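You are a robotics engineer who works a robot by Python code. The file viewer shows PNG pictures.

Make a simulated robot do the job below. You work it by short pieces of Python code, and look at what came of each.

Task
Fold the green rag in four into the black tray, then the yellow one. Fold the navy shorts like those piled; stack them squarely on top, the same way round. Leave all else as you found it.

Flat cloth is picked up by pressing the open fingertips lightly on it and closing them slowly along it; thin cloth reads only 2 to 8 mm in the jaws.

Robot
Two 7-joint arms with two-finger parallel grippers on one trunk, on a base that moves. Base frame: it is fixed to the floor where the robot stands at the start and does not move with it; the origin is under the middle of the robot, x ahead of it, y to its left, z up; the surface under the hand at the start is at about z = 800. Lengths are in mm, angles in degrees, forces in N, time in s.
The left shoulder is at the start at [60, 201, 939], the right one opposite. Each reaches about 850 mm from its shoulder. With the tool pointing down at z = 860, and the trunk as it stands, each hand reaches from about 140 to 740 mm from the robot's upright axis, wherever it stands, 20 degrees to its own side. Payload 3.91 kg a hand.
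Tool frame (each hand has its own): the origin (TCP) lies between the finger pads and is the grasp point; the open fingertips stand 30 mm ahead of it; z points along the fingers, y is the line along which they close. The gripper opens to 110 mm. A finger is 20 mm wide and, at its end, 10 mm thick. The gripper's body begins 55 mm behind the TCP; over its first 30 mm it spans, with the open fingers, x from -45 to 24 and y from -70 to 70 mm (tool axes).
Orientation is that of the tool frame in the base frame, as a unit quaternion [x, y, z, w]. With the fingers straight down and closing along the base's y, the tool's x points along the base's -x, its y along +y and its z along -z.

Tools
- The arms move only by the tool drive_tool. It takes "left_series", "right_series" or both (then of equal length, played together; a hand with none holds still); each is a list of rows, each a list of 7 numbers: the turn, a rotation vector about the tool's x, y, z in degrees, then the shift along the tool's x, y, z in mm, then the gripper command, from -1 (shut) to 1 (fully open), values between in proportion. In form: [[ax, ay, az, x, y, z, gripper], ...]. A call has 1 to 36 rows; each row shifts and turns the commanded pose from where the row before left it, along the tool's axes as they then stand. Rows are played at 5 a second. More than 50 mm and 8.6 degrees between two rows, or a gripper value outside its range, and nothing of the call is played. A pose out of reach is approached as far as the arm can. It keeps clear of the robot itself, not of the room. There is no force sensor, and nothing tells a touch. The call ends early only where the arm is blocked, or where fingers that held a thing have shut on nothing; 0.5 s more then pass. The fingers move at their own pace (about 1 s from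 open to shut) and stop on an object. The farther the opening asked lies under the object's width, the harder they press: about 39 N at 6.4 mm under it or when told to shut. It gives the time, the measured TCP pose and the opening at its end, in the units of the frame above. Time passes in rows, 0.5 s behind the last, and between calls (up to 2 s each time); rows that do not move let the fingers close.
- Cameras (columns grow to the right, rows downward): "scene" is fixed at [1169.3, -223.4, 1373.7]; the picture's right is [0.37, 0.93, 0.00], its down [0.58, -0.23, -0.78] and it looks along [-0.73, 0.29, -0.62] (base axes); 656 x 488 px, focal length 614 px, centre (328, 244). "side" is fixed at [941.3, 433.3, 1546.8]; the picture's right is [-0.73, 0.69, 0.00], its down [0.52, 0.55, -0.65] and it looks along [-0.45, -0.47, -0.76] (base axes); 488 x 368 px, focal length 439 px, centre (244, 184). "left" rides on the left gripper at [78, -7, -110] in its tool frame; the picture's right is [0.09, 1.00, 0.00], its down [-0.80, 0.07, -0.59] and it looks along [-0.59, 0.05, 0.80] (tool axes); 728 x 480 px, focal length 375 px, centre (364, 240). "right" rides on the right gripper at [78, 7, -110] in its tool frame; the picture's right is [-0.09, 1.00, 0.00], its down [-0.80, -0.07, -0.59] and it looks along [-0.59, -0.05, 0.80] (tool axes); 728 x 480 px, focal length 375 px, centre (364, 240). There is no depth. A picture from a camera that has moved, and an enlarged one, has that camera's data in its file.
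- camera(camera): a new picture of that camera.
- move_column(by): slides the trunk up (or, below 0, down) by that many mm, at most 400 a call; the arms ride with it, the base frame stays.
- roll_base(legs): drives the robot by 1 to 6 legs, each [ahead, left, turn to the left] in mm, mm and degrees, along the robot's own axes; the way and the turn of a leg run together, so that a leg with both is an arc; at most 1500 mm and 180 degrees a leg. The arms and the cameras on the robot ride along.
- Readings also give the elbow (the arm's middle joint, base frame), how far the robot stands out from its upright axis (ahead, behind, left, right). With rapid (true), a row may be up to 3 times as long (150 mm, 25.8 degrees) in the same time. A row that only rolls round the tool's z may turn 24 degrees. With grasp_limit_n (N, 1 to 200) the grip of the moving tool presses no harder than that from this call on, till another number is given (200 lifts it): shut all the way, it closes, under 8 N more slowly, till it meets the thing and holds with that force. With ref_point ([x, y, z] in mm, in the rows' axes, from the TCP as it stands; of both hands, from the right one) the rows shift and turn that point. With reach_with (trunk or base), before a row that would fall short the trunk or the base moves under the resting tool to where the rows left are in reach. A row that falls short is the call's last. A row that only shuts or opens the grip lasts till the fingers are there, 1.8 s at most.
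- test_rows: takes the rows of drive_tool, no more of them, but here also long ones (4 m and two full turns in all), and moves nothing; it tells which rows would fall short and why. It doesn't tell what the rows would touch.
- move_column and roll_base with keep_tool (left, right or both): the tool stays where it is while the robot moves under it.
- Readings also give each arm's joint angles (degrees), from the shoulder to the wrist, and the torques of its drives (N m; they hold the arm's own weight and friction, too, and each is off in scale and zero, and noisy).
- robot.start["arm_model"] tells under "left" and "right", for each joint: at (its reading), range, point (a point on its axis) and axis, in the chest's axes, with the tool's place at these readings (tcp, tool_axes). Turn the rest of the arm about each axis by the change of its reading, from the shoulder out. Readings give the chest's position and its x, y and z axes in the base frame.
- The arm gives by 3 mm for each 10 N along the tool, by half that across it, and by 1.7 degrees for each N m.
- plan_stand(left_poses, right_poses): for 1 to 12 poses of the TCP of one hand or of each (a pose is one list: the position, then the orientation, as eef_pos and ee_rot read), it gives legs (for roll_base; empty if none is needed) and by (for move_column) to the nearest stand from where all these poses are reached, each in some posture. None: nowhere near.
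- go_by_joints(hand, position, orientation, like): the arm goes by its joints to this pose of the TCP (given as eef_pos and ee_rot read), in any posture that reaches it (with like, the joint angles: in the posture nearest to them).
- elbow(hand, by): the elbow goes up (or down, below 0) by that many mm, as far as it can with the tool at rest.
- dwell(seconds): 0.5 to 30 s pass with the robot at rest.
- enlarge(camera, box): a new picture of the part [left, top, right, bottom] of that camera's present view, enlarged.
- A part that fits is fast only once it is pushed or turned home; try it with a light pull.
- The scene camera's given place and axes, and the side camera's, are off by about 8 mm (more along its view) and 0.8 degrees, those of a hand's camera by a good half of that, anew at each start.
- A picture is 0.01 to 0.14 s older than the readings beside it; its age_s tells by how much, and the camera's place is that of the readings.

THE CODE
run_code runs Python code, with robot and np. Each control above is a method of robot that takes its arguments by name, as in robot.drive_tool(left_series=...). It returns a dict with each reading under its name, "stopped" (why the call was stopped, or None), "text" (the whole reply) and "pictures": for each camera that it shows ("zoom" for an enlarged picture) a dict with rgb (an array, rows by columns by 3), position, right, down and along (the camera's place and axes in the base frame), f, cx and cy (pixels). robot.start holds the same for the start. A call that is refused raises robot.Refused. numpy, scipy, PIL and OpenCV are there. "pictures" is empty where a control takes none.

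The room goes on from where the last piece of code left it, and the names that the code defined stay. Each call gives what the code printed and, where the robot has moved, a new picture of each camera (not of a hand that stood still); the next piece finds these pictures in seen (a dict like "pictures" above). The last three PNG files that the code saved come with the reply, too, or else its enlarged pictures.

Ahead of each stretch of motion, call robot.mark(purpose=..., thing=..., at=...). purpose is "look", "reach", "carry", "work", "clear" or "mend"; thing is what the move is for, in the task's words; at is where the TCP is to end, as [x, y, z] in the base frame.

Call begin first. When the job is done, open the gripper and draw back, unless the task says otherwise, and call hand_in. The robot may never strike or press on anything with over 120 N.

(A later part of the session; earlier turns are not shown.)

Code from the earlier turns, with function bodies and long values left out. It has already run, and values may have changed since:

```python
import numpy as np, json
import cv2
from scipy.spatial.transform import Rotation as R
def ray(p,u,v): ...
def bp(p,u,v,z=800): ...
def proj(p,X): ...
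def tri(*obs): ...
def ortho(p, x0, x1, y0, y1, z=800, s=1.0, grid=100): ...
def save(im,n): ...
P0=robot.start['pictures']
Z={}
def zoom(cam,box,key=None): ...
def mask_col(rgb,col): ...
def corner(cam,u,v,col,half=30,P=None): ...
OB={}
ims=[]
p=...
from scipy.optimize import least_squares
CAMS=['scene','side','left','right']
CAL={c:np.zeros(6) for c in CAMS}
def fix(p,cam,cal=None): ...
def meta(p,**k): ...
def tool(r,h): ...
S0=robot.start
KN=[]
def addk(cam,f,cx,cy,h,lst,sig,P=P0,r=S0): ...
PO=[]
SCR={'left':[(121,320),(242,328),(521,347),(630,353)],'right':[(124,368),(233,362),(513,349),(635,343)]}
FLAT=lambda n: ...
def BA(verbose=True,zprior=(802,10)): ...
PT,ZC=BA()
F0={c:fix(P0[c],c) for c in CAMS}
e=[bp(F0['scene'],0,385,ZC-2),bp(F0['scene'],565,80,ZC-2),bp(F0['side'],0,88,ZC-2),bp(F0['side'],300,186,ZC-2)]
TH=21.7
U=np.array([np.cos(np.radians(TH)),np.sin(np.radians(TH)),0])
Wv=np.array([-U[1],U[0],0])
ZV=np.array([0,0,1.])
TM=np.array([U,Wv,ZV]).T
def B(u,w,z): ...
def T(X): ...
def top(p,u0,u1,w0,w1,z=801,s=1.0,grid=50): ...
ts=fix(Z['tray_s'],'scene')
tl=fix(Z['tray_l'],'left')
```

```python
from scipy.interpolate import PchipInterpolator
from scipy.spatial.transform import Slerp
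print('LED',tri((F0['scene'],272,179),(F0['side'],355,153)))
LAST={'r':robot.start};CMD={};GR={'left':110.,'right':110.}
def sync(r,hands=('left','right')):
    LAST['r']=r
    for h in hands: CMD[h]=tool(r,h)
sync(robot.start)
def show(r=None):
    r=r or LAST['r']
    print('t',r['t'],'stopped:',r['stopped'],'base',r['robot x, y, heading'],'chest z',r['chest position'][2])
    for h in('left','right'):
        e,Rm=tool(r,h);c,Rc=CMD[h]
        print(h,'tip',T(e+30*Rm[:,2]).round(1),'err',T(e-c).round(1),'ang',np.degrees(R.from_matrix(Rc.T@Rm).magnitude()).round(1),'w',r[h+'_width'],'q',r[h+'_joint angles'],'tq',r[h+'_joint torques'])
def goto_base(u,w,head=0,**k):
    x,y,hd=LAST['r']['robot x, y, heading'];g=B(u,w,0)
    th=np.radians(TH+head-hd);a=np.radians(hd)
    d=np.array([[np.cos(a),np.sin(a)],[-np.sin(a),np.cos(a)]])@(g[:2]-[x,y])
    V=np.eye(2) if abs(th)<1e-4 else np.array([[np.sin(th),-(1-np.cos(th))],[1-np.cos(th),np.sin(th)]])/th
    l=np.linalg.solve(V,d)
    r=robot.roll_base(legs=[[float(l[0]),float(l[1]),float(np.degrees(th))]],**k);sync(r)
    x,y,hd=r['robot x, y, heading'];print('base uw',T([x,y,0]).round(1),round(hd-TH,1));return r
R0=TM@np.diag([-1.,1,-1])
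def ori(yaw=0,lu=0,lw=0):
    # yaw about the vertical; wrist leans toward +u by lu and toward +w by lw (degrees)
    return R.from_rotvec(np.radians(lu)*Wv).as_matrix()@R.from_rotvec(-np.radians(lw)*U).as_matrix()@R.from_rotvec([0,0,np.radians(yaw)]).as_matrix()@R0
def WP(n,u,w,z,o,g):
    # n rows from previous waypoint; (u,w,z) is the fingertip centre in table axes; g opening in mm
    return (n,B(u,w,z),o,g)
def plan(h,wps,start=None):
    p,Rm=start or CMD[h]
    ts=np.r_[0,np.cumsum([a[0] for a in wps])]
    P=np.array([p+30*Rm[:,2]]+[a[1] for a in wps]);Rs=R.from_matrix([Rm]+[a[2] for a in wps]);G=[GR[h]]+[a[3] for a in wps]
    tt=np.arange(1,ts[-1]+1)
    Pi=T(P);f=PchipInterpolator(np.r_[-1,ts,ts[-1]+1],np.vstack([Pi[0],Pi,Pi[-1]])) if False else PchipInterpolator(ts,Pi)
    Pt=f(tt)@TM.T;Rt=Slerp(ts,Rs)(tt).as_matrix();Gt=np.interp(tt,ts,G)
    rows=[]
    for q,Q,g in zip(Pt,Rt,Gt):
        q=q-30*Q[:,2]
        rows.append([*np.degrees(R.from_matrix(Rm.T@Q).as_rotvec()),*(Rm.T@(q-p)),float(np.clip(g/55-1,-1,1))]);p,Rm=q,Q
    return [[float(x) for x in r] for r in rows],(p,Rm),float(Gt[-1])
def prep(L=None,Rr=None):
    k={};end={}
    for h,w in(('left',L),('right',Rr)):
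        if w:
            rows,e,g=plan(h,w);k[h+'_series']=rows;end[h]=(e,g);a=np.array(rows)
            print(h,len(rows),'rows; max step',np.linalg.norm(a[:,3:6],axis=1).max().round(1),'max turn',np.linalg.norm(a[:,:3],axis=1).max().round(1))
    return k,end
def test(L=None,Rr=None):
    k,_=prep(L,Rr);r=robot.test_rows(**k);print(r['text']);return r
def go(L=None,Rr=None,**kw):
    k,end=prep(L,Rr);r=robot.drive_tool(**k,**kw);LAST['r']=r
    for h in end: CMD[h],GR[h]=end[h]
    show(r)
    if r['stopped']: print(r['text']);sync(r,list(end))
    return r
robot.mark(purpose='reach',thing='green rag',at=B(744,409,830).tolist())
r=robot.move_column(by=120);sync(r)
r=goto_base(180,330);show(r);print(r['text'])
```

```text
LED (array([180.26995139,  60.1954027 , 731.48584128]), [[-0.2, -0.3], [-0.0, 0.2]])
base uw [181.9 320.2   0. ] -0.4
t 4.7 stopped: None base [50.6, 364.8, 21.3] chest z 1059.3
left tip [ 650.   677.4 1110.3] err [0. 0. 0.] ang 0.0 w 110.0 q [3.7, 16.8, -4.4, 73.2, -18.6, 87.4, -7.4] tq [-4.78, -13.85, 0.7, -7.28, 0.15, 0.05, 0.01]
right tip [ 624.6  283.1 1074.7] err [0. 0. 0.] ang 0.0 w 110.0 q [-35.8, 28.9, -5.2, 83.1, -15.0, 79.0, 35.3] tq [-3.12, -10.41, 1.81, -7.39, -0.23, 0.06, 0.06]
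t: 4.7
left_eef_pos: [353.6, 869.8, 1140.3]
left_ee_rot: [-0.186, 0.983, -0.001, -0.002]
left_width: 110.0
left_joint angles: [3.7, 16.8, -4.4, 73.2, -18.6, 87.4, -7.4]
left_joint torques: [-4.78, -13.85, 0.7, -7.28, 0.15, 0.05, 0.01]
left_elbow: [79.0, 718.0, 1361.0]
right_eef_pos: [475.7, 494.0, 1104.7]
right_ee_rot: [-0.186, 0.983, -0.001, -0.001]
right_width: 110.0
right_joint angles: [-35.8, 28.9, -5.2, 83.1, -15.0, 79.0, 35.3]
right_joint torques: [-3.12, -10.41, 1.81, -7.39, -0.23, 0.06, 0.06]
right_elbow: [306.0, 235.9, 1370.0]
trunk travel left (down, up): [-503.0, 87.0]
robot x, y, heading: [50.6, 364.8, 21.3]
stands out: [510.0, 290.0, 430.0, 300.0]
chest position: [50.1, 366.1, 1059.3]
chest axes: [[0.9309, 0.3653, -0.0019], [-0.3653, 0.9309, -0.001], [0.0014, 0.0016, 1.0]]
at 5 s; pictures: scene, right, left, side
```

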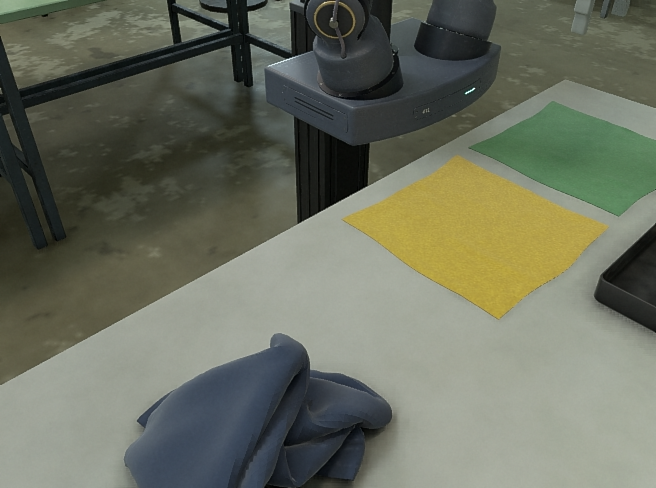

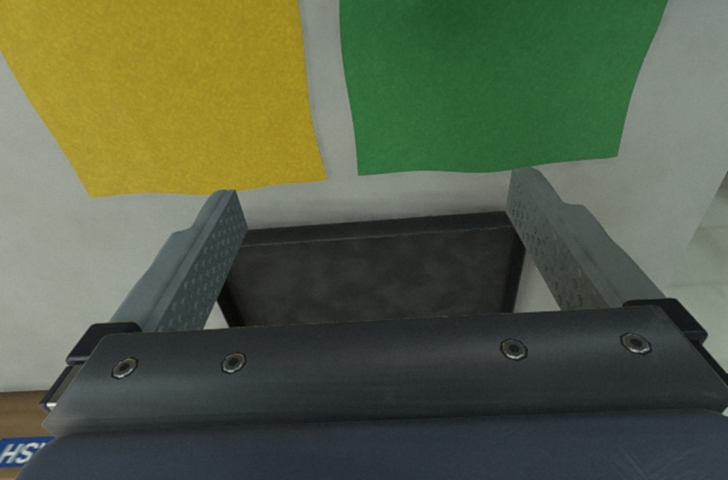

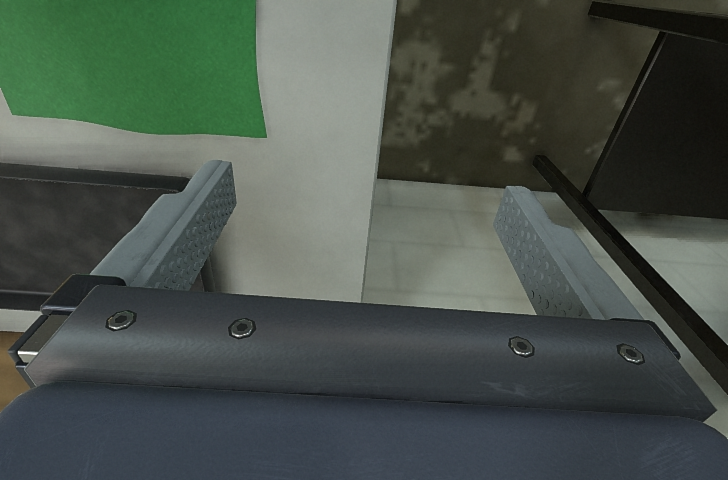

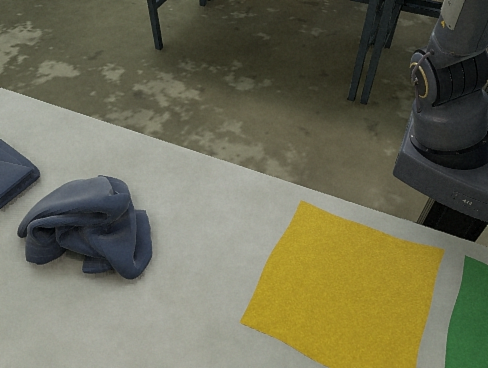

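```python
def addobs(lst,P):
    ims=[]
    for cam,n,u,v in lst:
        q,im=corner(cam,u,v,n[0],P=P,half=40);ims.append(im);PO.append((cam,meta(P[cam]),q,n,0.6))
        print(cam,n,np.round(q,1),T(bp(fix(P[cam],cam),*q,801)).round(1))
    save(np.hstack(ims),'a.png')
P1=dict(seen)
addobs([('right','yFR',88,197),('right','yFL',328,179),('right','gFR',358,176),('right','gFL',618,156),('left','gFR',12,114),('left','gFL',267,137),('side','gNR',465,255)],P1)
PT,ZC=BA()
for n in PT: print(n,T(PT[n]).round(1))
save(top(fix(P1['right'],'right'),500,1300,-200,800,s=.9),'b.png')
save(top(fix(P1['left'],'left'),500,1300,0,800,s=.9),'c.png')
O=ori()
test([WP(10,744,410,860,O,50),WP(5,744,410,800,O,50),WP(8,744,480,945,O,50),WP(8,744,310,810,ori(0,0,-25),50)],[WP(10,471,414,860,O,50),WP(5,471,414,800,O,50),WP(8,471,484,945,O,50),WP(8,471,314,810,ori(0,0,-25),50)])
```

```text
right yFR [ 90.1 197.4] [752.  -82.4 801. ]
right yFL [327.7 179.7] [753.1 220.9 801. ]
right gFR [358.2 175.7] [750.9 258.4 801. ]
right gFL [617.3 156.2] [751.8 559.9 801. ]
left gFR [ 12.4 114.7] [750.9 258.3 801. ]
left gFL [267.1 137.6] [751.8 561.1 801. ]
side gNR [465.1 255.8] [448.2 264.4 801. ]
cost 12.790109006987127 131 max 1.7882651715237046
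scene [ 0.23  0.02 -0.22  3.58  0.12 -8.68] [0.16 0.17 0.09 2.73 2.59 1.95]
side [-0.44  0.24  0.61  2.56  0.65 -0.94] [0.2  0.23 0.14 3.51 3.08 1.85]
left [ 0.53 -0.24 -0.37 -1.27  1.36  2.05] [0.17 0.08 0.06 0.26 0.52 0.76]
right [-0.19 -0.14 -0.29 -3.81 -3.51  1.55] [0.17 0.07 0.08 0.17 0.51 0.75]
zt [ 8.0087e+02  6.9000e-01 -2.6000e-01 -3.0000e-02  2.3790e+01  2.5010e+01
  4.5600e+01 -6.4140e+01] [0.78 0.24 0.12 0.4  1.11 0.54 0.98 0.97]
gFL [491.4 799.  800.7] [1.  0.8 0.9]
gFR [602.2 517.6 800.8] [1.  0.7 0.9]
gNL [208.9 693.  800.9] [3.1 2.8 0.9]
gNR [318.9 411.6 800.8] [1.7 1.1 0.9]
yFL [618.  483.6 800.9] [0.9 0.6 0.9]
yFR [728.4 201.9 801. ] [0.9 0.7 0.8]
yNL [334.5 377.4 800.9] [1.5 1.  0.9]
yNR [444.1  96.5 801. ] [0.5 0.3 0.7]
gFL [752.  560.7 800.7]
gFR [750.9 258.3 800.8]
gNL [450.3 566.7 800.9]
gNR [448.5 264.5 800.8]
yFL [753.  220.8 800.9]
yFR [751.4 -81.7 801. ]
yNL [450.3 227.  800.9]
yNR [448.3 -74.6 801. ]
left 31 rows; max step 56.7 max turn 3.1
right 31 rows; max step 49.1 max turn 3.1
every row is in reach
at 5 s; pictures: scene, side, a.png, b.png, c.png
```

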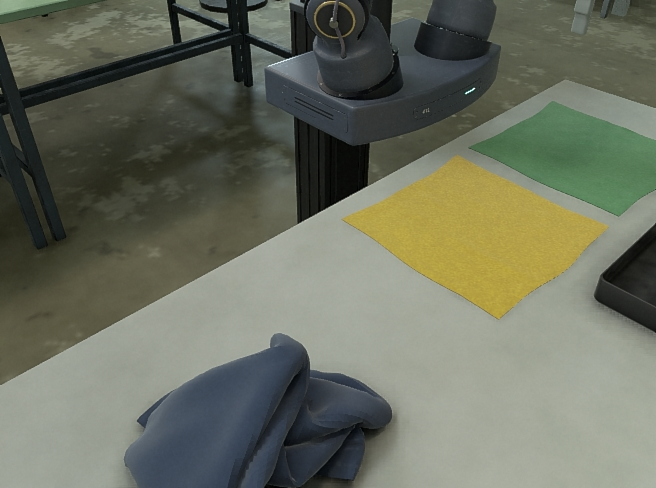

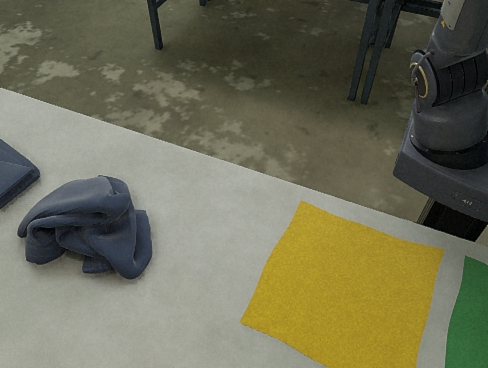

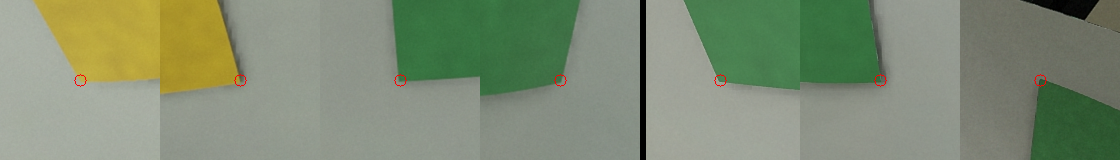

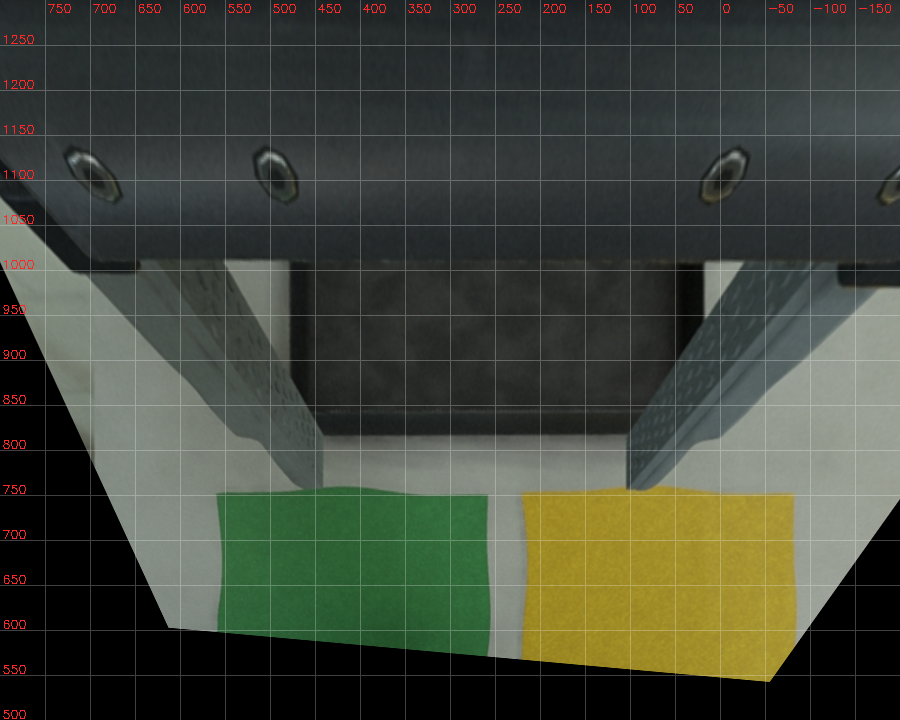

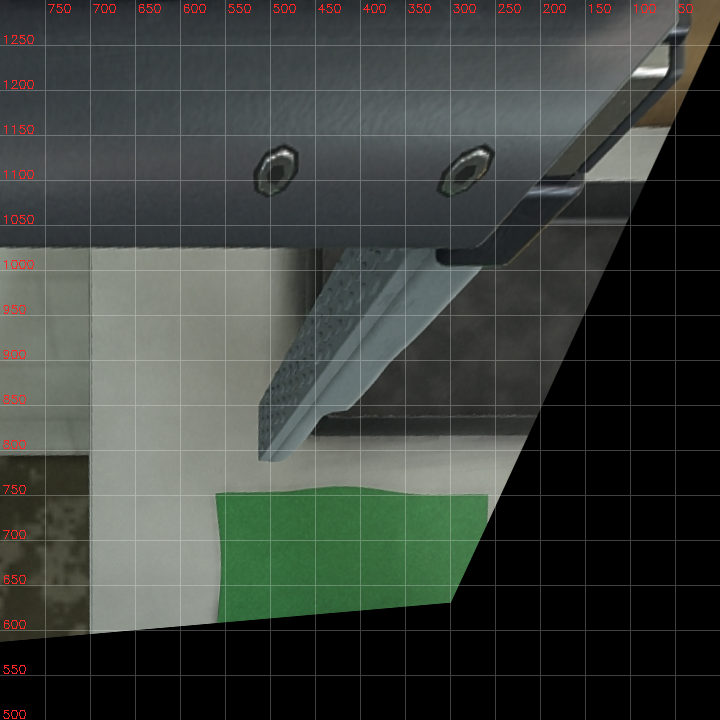

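```python
robot.mark(purpose='reach',thing='green rag',at=B(745,409.5,830).tolist())
r=go([WP(12,745,409.7,835,O,48)],[WP(12,471,415.3,835,O,48)])
```

```text
left 12 rows; max step 33.0 max turn 0.0
right 12 rows; max step 26.2 max turn 0.0
t 8.1 stopped: None base [50.6, 364.7, 21.3] chest z 1059.3
left tip [744.1 408.4 836.8] err [-0.9 -1.2  1.8] ang 0.3 w 47.5 q [-13.8, 56.7, -2.8, 75.7, -21.5, 53.6, 26.1] tq [-7.54, -22.39, 0.62, -5.65, 0.1, -0.06, 0.02]
right tip [471.  414.4 834.9] err [ 0.  -0.8 -0.1] ang 0.3 w 48.3 q [-54.5, 52.6, -4.2, 109.7, -16.2, 34.8, 66.0] tq [-2.03, -12.65, 1.32, -4.7, -0.2, 0.01, 0.01]
at 8 s; pictures: scene, right, left, side
```

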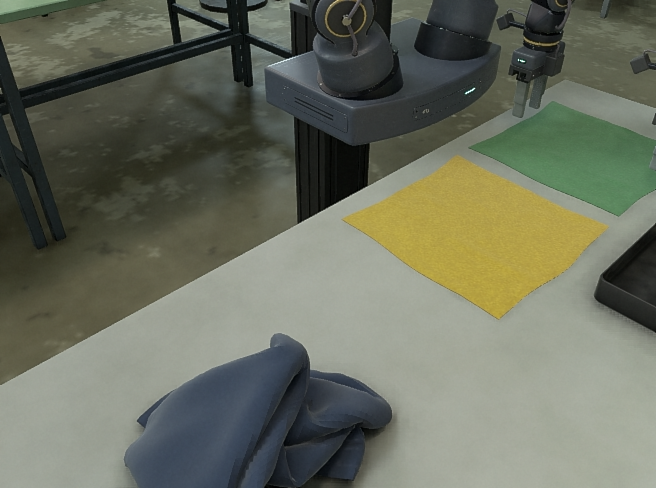

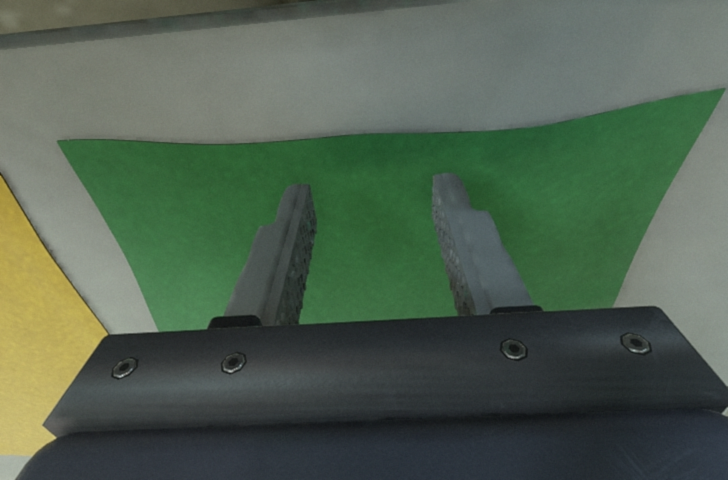

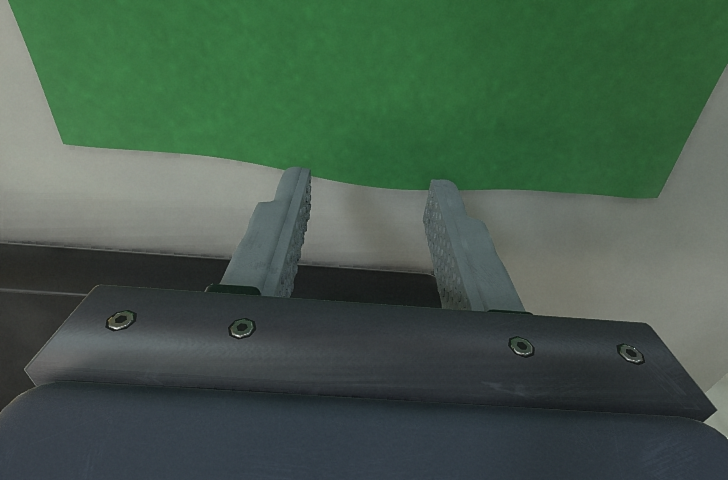

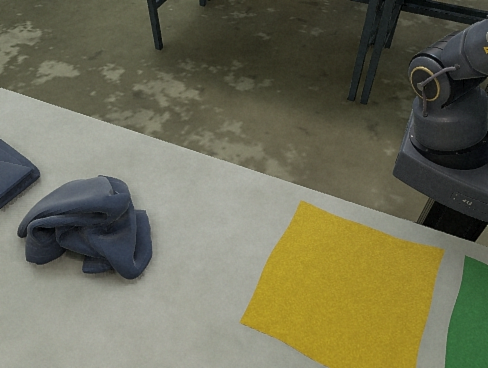

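```python
P2=dict(seen)
addobs([('right','gNR',57,140),('right','gNL',724,88),('left','gFR',63,144),('left','gFL',658,198)],P2)
PT,ZC=BA()
for n in PT: print(n,T(PT[n]).round(1))
save(np.vstack([top(fix(P2['left'],'left'),660,830,220,600,s=2,grid=50),top(fix(P2['right'],'right'),400,570,220,600,s=2)]),'b.png')
```

```text
right gNR [ 56.6 141.2] [447.  265.7 801. ]
right gNL [725.9  88.4] [448.3 568.  801. ]
left gFR [ 63.4 144.1] [750.2 259.3 801. ]
left gFL [657.6 197.7] [751.2 561.2 801. ]
cost 14.318614509829708 139 max 2.131585931850422
scene [ 0.3  -0.07 -0.25  5.16  1.32 -8.87] [0.11 0.11 0.08 1.84 1.82 1.66]
side [-0.42  0.32  0.52  1.41  1.21 -1.17] [0.19 0.2  0.12 3.02 2.96 1.66]
left [ 0.64 -0.19 -0.36 -1.4   1.65  2.17] [0.1  0.07 0.06 0.23 0.36 0.67]
right [-0.1  -0.08 -0.32 -3.91 -3.26  1.65] [0.08 0.06 0.07 0.16 0.35 0.67]
zt [ 8.0068e+02  6.7000e-01 -2.8000e-01 -4.0000e-02  2.3400e+01  2.5100e+01
  4.5760e+01 -6.3970e+01] [0.7  0.22 0.11 0.4  1.05 0.5  0.9  0.95]
gFL [490.4 799.3 800.7] [0.4 0.6 0.8]
gFR [601.5 518.1 800.5] [0.5 0.4 0.8]
gNL [206.3 693.9 800.6] [0.4 0.7 0.8]
gNR [317.4 412.  800.6] [0.5 0.5 0.7]
yFL [617.5 483.8 800.8] [0.6 0.5 0.8]
yFR [728.2 202.3 800.7] [0.7 0.6 0.8]
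yNL [333.4 377.6 800.7] [1.1 0.8 0.8]
yNR [443.8  96.7 800.9] [0.4 0.3 0.7]
gFL [751.2 561.3 800.7]
gFR [750.4 259.  800.5]
gNL [448.3 568.4 800.6]
gNR [447.2 265.4 800.6]
yFL [752.6 221.1 800.8]
yFR [751.4 -81.2 800.7]
yNL [449.4 227.6 800.7]
yNR [448.1 -74.3 800.9]
at 8 s; pictures: a.png, b.png
```

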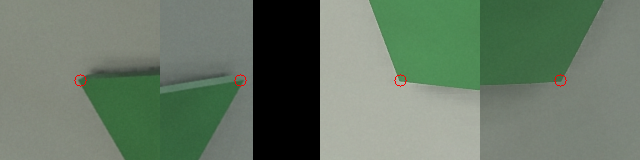

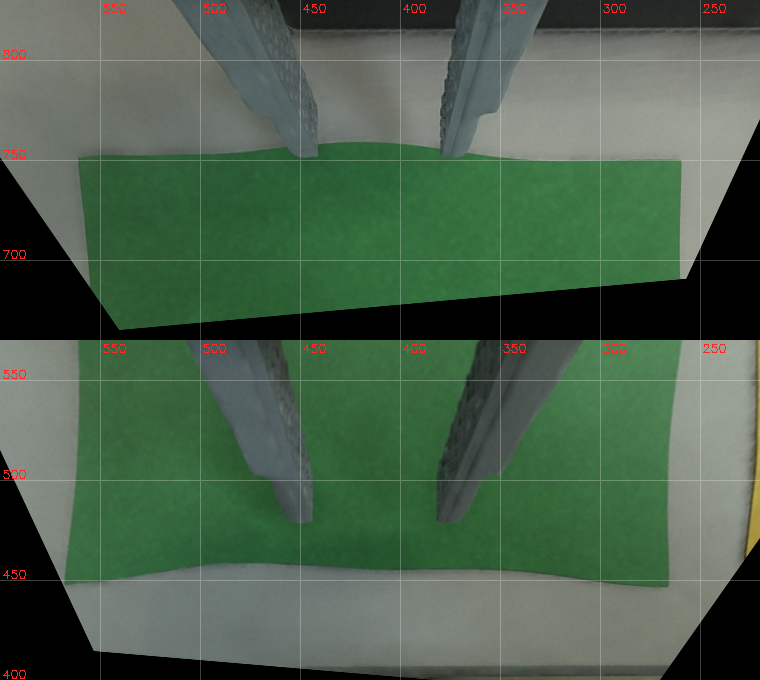

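```python
robot.mark(purpose='reach',thing='green rag',at=B(744,410.5,829).tolist())
r=go([WP(3,744.5,410.8,806,O,48),WP(2,744.5,410.8,798.0,O,48)],[WP(3,470,417,806,O,48),WP(2,470,417,798.5,O,48)])
```

```text
left 5 rows; max step 12.1 max turn 0.0
right 5 rows; max step 12.3 max turn 0.0
t 9.5 stopped: None base [50.6, 364.7, 21.3] chest z 1059.6
left tip [744.1 409.6 801.4] err [-0.5 -1.2  3.4] ang 0.3 w 47.5 q [-12.8, 60.6, -3.5, 75.6, -22.0, 49.7, 26.3] tq [-7.17, -19.72, 0.35, -4.88, 0.13, -0.25, 0.0]
right tip [469.7 416.  801.6] err [-0.3 -0.9  3.1] ang 0.2 w 48.3 q [-54.4, 57.8, -5.2, 109.4, -16.7, 29.6, 66.6] tq [-1.43, -10.95, 0.98, -3.62, -0.19, 0.01, -0.01]
at 10 s; pictures: scene, right, left, side
```

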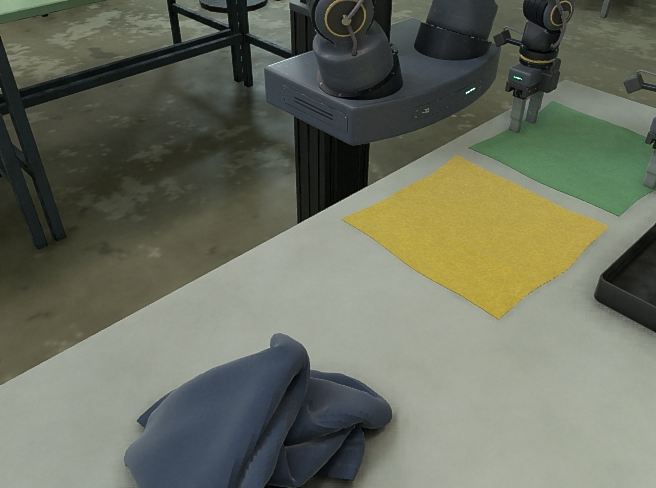

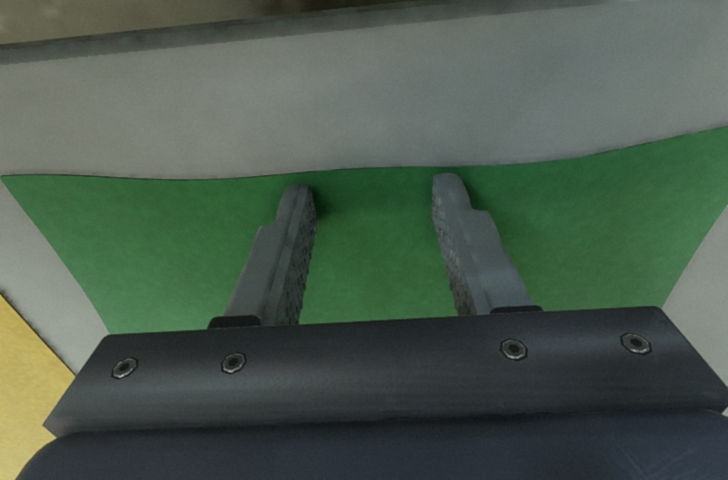

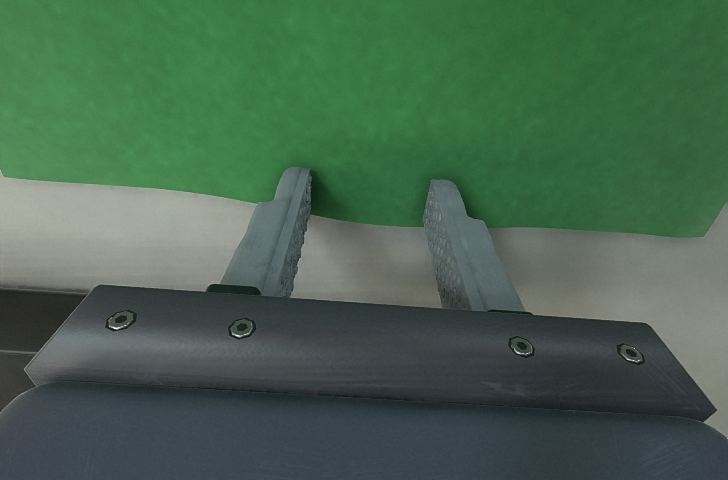

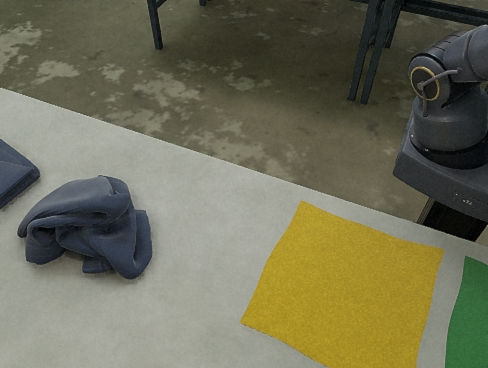

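```python
def here(h,n,g,du=0,dw=0,dz=0,o=None):
    p,Rm=CMD[h];t=T(p+30*Rm[:,2]);return WP(n,t[0]+du,t[1]+dw,t[2]+dz,Rm if o is None else o,g)
def closing(h,n=6): return [here(h,n,12),here(h,1,0),here(h,1,0)]
r=go(closing('left'),closing('right'))
```

```text
left 8 rows; max step 0.0 max turn 0.0
right 8 rows; max step 0.0 max turn 0.0
t 18.3 stopped: None base [50.6, 364.7, 21.3] chest z 1059.3
left tip [743.6 409.3 801.4] err [-0.9 -1.3  3.4] ang 0.3 w 2.7 q [-12.7, 60.4, -3.4, 75.8, -21.9, 49.6, 26.1] tq [-6.03, -20.34, -0.21, -5.13, -0.2, -0.2, -0.01]
right tip [470.5 416.3 801.6] err [ 0.4 -0.6  3.1] ang 0.3 w 2.5 q [-54.6, 57.8, -5.3, 109.4, -16.8, 29.6, 66.7] tq [-1.79, -10.35, 1.12, -2.69, -0.11, 0.22, 0.03]
at 18 s; pictures: scene, right, left, side
```

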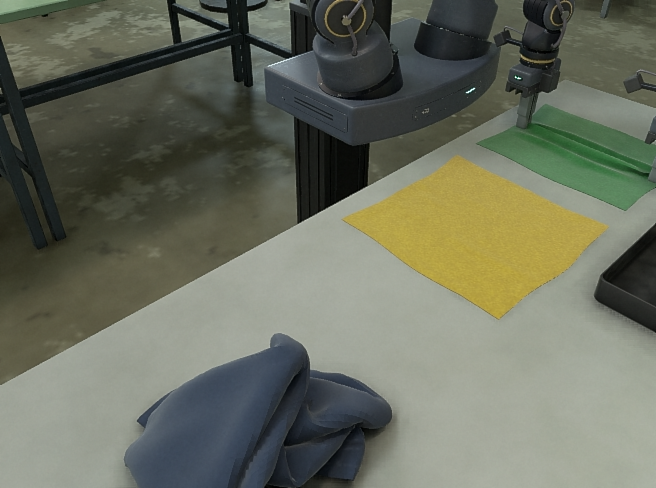

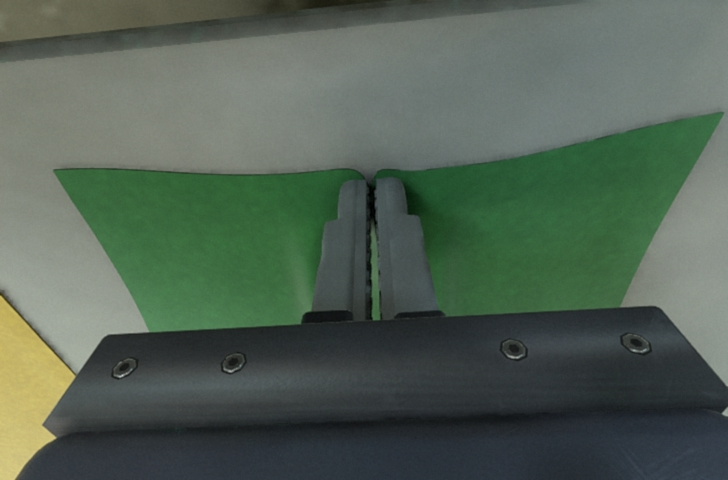

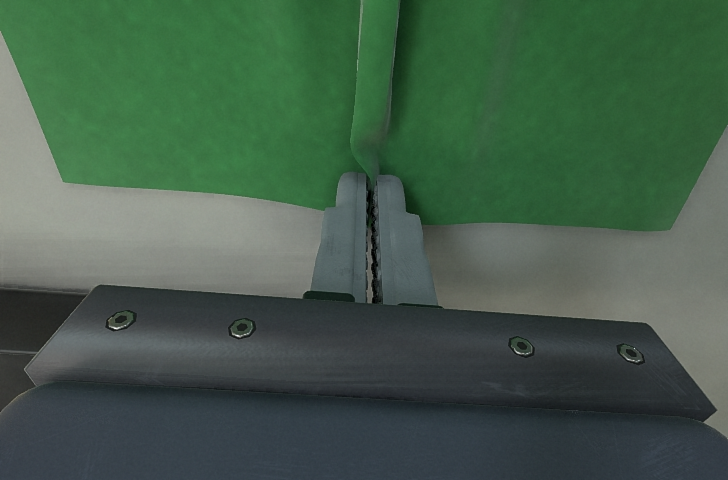

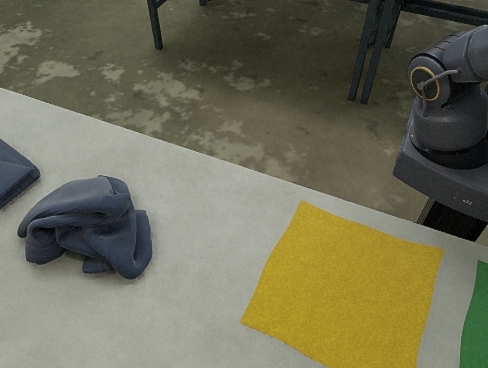

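```python
def tb(cam,u,v,z=801,P=None): return T(bp(fix((P or seen)[cam],cam),u,v,z)).round(1)
print(tb('right',54,170),tb('right',724,112),tb('left',63,183),tb('left',670,230))
robot.mark(purpose='work',thing='green rag',at=B(745,480,975).tolist())
r=go([WP(3,745,413,840,O,0),WP(7,745.5,480,945,O,0)],[WP(3,469.5,419,840,O,0),WP(7,469,482,945,O,0)])
```

```text
[446.7 290.4 801. ] [444.9 544.1 801. ] [750.4 282.6 801. ] [748.5 543.5 801. ]
left 10 rows; max step 21.7 max turn 0.0
right 10 rows; max step 21.2 max turn 0.0
t 20.9 stopped: None base [50.6, 364.7, 21.3] chest z 1059.3
left tip [744.9 479.2 946.7] err [-0.7 -0.6  1.7] ang 0.3 w 2.7 q [-10.5, 43.1, -2.5, 74.4, -19.6, 66.6, 17.2] tq [-7.48, -20.88, 0.66, -6.41, -0.01, 0.12, 0.04]
right tip [468.8 480.9 945.3] err [-0.2 -0.9  0.3] ang 0.3 w 2.5 q [-60.2, 46.9, -1.0, 93.7, -11.4, 57.4, 66.9] tq [-1.83, -12.97, 1.57, -6.45, -0.18, -0.08, 0.02]
at 21 s; pictures: scene, right, left, side
```

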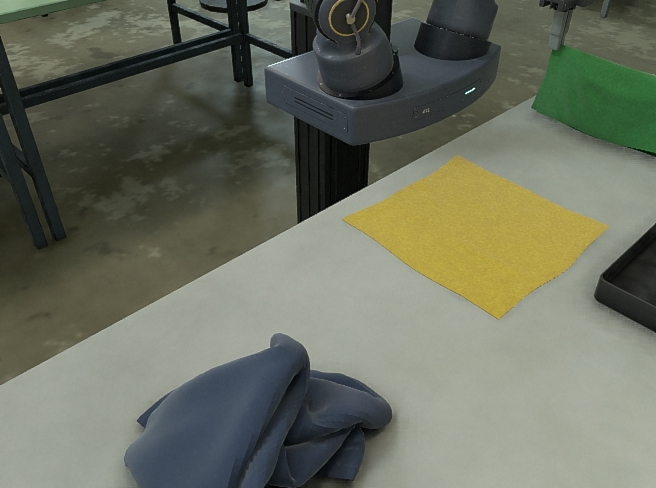

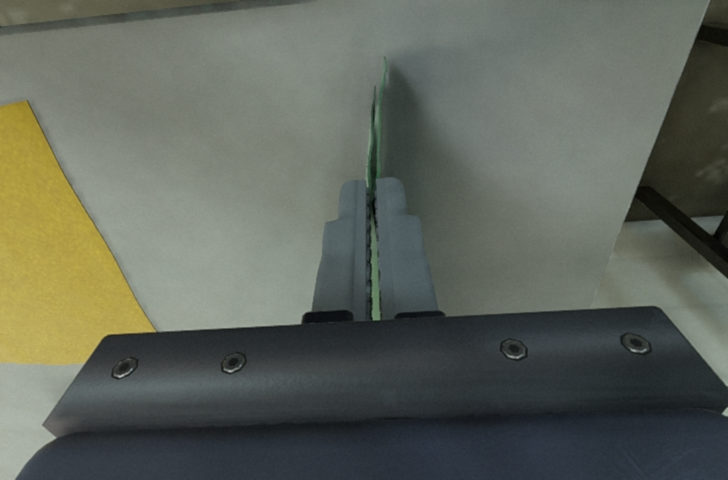

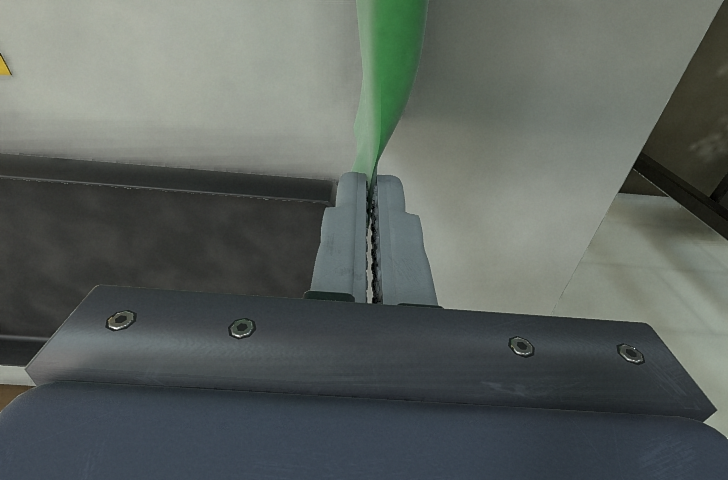

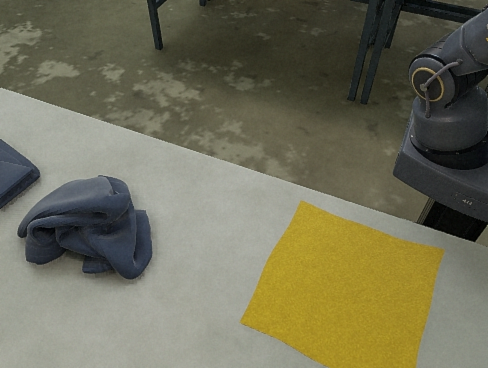

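```python
p=zoom('scene',[490,20,656,180]);save(p['rgb'],'a.png')
def onplane(p,u,v,axis,val):
    o,d=ray(p,u,v);o=T(o);d=T(d);return (o+d*(val-o[axis])/d[axis]).round(1)
fs=fix(seen['scene'],'scene')
for q in((531,107),(590,135),(650,152),(553,50),(600,57),(655,75)): print(q,onplane(fs,*q,1,481))
p=zoom('right',[300,30,460,220]);save(p['rgb'],'b.png')
```

```text
(531, 107) [446.3 481.  813.7]
(590, 135) [581.9 481.  801.3]
(650, 152) [698.5 481.  811.4]
(553, 50) [465.2 481.  940. ]
(600, 57) [558.5 481.  952.4]
(655, 75) [661.7 481.  949.3]
at 23 s; pictures: a.png, b.png
```

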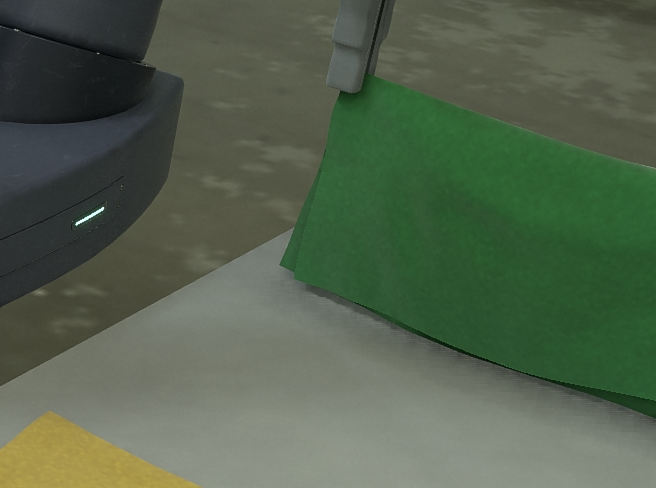

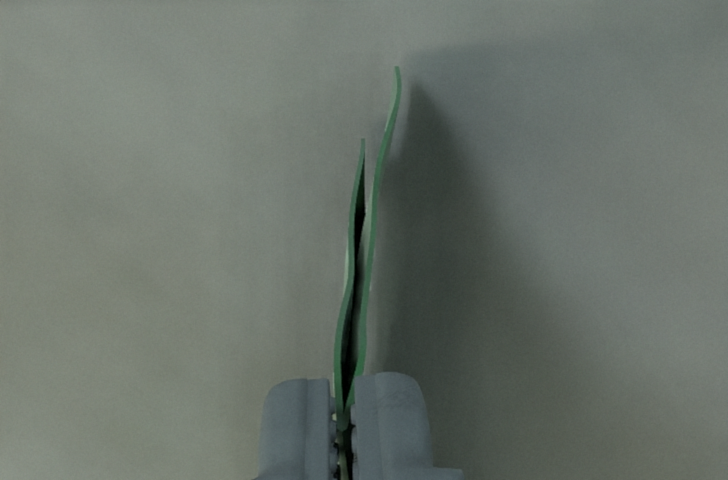

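```python
robot.mark(purpose='work',thing='green rag',at=B(745,298,838).tolist())
def lay(u,dw=0): return [WP(3,u,448+dw,932,ori(0,0,-6),0),WP(4,u,382+dw,873,ori(0,0,-17),0),WP(5,u,311+dw,810,ori(0,0,-27),0)]
r=go(lay(746),lay(468.5,1))
```

```text
left 12 rows; max step 26.1 max turn 2.8
right 12 rows; max step 26.0 max turn 2.8
t 25.9 stopped: None base [50.6, 364.7, 21.3] chest z 1059.3
left tip [745.7 309.3 812. ] err [-0.4 -1.7  2. ] ang 0.2 w 2.7 q [-33.8, 81.6, -11.1, 47.3, -29.3, 79.0, 43.0] tq [-7.17, -25.38, -0.71, -6.44, -0.3, 0.56, -0.04]
right tip [468.  310.1 810.6] err [-0.5 -1.8  0.7] ang 0.2 w 2.5 q [-8.6, 43.7, 9.0, 135.8, -18.5, -1.0, 33.1] tq [-3.46, -10.32, 2.56, -2.22, -0.17, -0.24, 0.07]
at 26 s; pictures: scene, right, left, side
```

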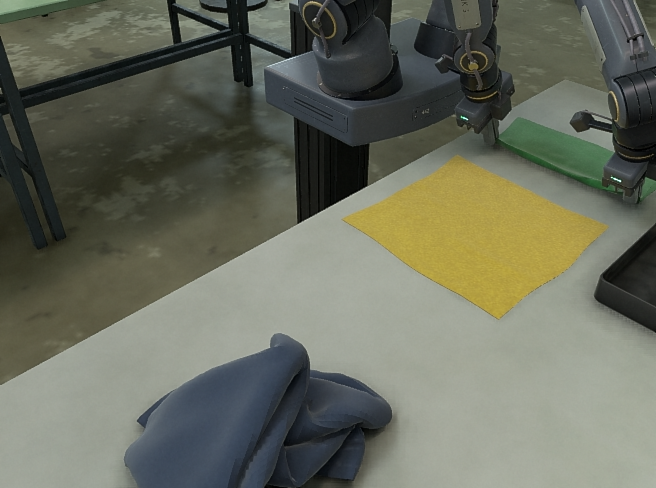

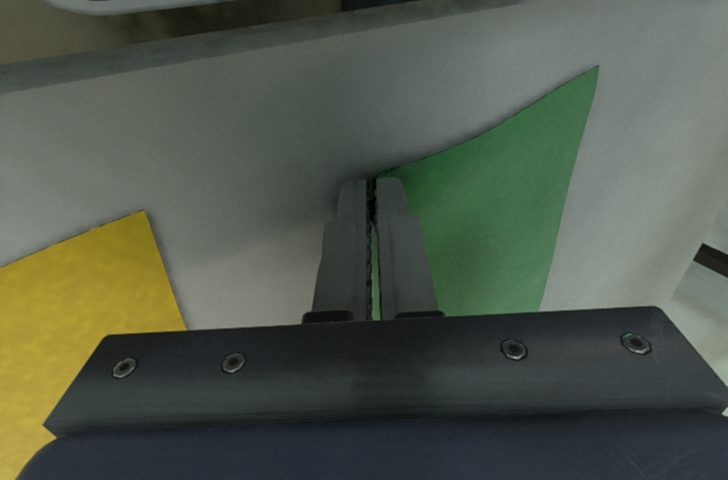

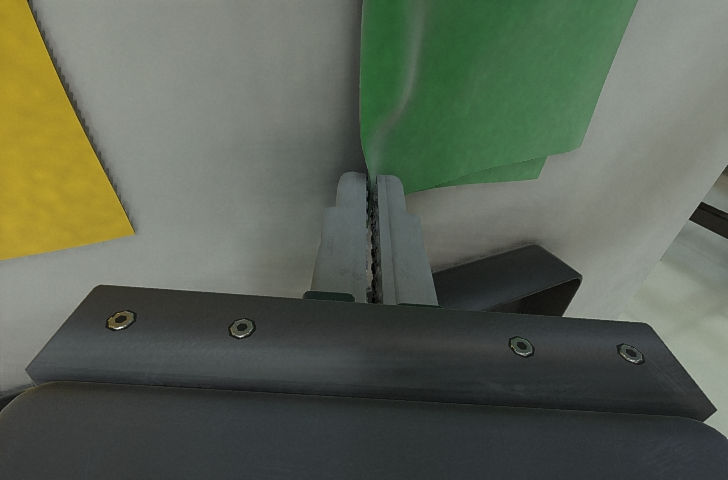

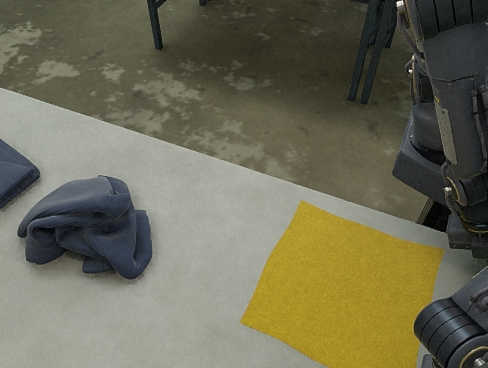

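```python
print(tb('left',581,147,803),tb('left',538,179),tb('right',599,66,803))
p=zoom('left',[340,60,620,245]);save(p['rgb'],'a.png')
p=zoom('right',[350,40,620,220]);save(p['rgb'],'b.png')
p=zoom('scene',[480,95,656,226]);save(p['rgb'],'c.png')
```

```text
[742.6 454.5 803. ] [761.  430.1 801. ] [439.4 442.5 803. ]
at 26 s; pictures: a.png, b.png, c.png
```

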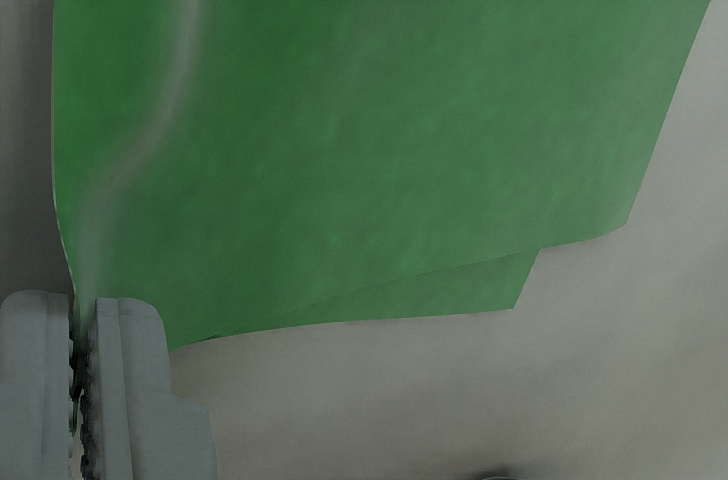

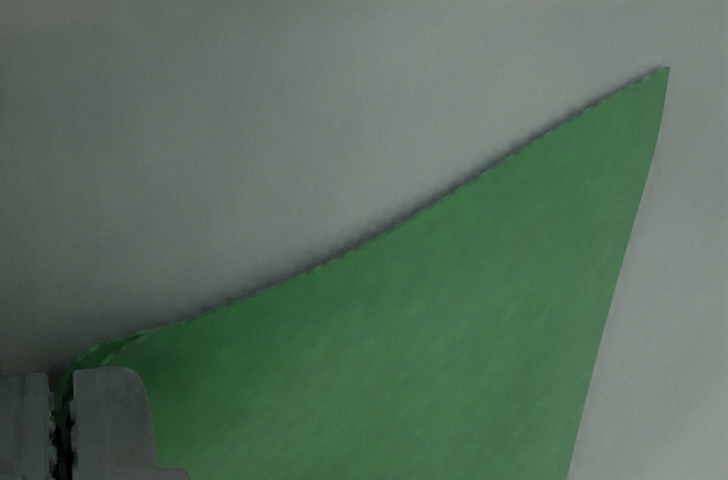

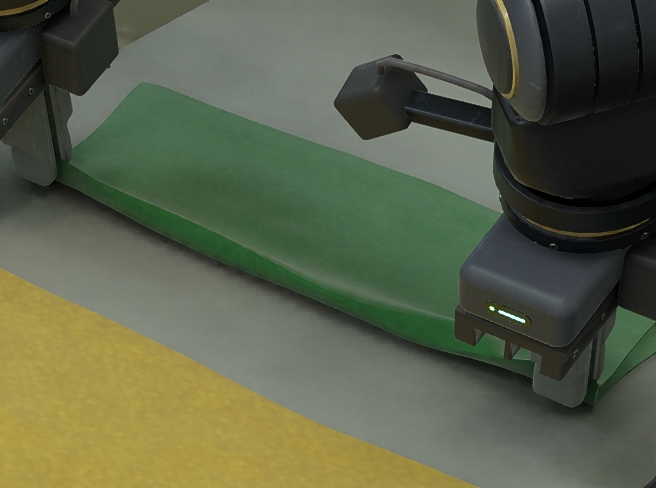

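```python
robot.mark(purpose='clear',thing='green rag',at=B(720,300,930).tolist())
def rel(h,du): return [here(h,2,20,dz=3,dw=-1),here(h,3,30,dw=-22,dz=26),here(h,4,44,du=du,dw=-10,dz=95,o=ori(0,0,-12))]
r=go(rel('left',-15),rel('right',5))
```

```text
left 9 rows; max step 24.4 max turn 3.8
right 9 rows; max step 23.8 max turn 3.8
t 29.4 stopped: None base [50.6, 364.7, 21.3] chest z 1059.3
left tip [730.3 300.  906.8] err [-0.8 -1.1  1.8] ang 0.2 w 44.5 q [-31.4, 63.1, -3.6, 60.2, -25.4, 75.1, 40.2] tq [-7.13, -22.92, 0.08, -6.69, -0.09, 0.2, -0.01]
right tip [472.3 301.8 904.8] err [-1.1 -0.2 -0.2] ang 0.2 w 44.1 q [-27.0, 25.2, 7.6, 129.4, -19.1, 31.6, 50.5] tq [-2.33, -7.62, 2.35, -4.97, -0.02, -0.13, 0.09]
at 29 s; pictures: scene, right, left, side
```

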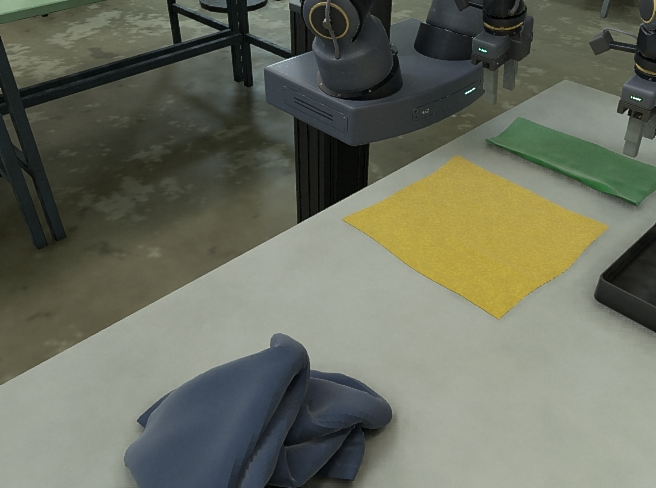

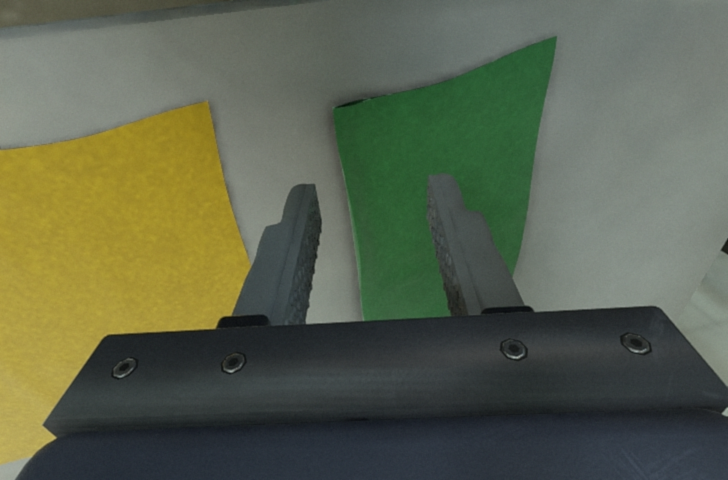

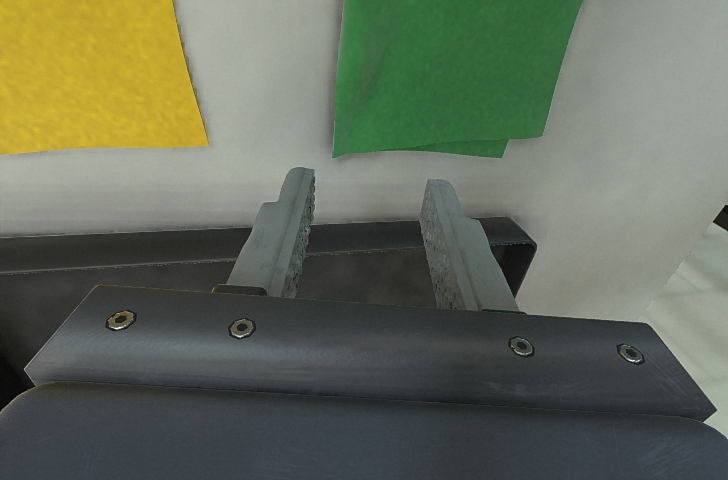

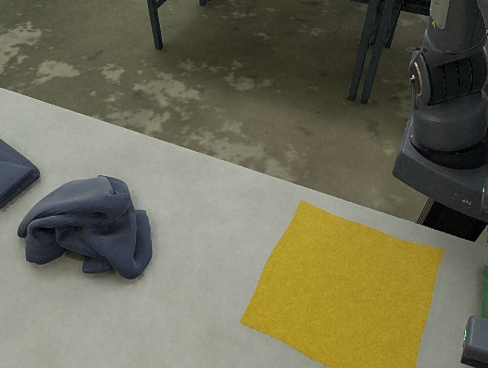

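```python
P3=dict(seen)
print('far top',tb('left',542,136,803),tb('left',542,136,807),'far bottom',tb('left',502,158),'crease far',tb('left',332,157,803))
print('near top',tb('right',556,37,803),'crease near',tb('right',334,108,803))
X,e_=tri((fix(P3['right'],'right'),556,37),(fix(P3['scene'],'scene'),519,117));print(T(X),e_)
p=zoom('left',[310,40,580,215]);save(p['rgb'],'a.png')
p=zoom('right',[310,15,580,190]);save(p['rgb'],'b.png')
p=zoom('scene',[480,95,656,226]);save(p['rgb'],'c.png')
```

```text
far top [742.4 456.3 803. ] [741.  453.1 807. ] far bottom [760.8 430.5 801. ] crease far [759.1 299.8 803. ]
near top [440.  444.6 803. ] crease near [463.1 300.5 803. ]
[441.14738627 447.46867322 800.03652083] [[0.9, 0.8], [-0.4, 0.2]]
at 29 s; pictures: a.png, b.png, c.png
```

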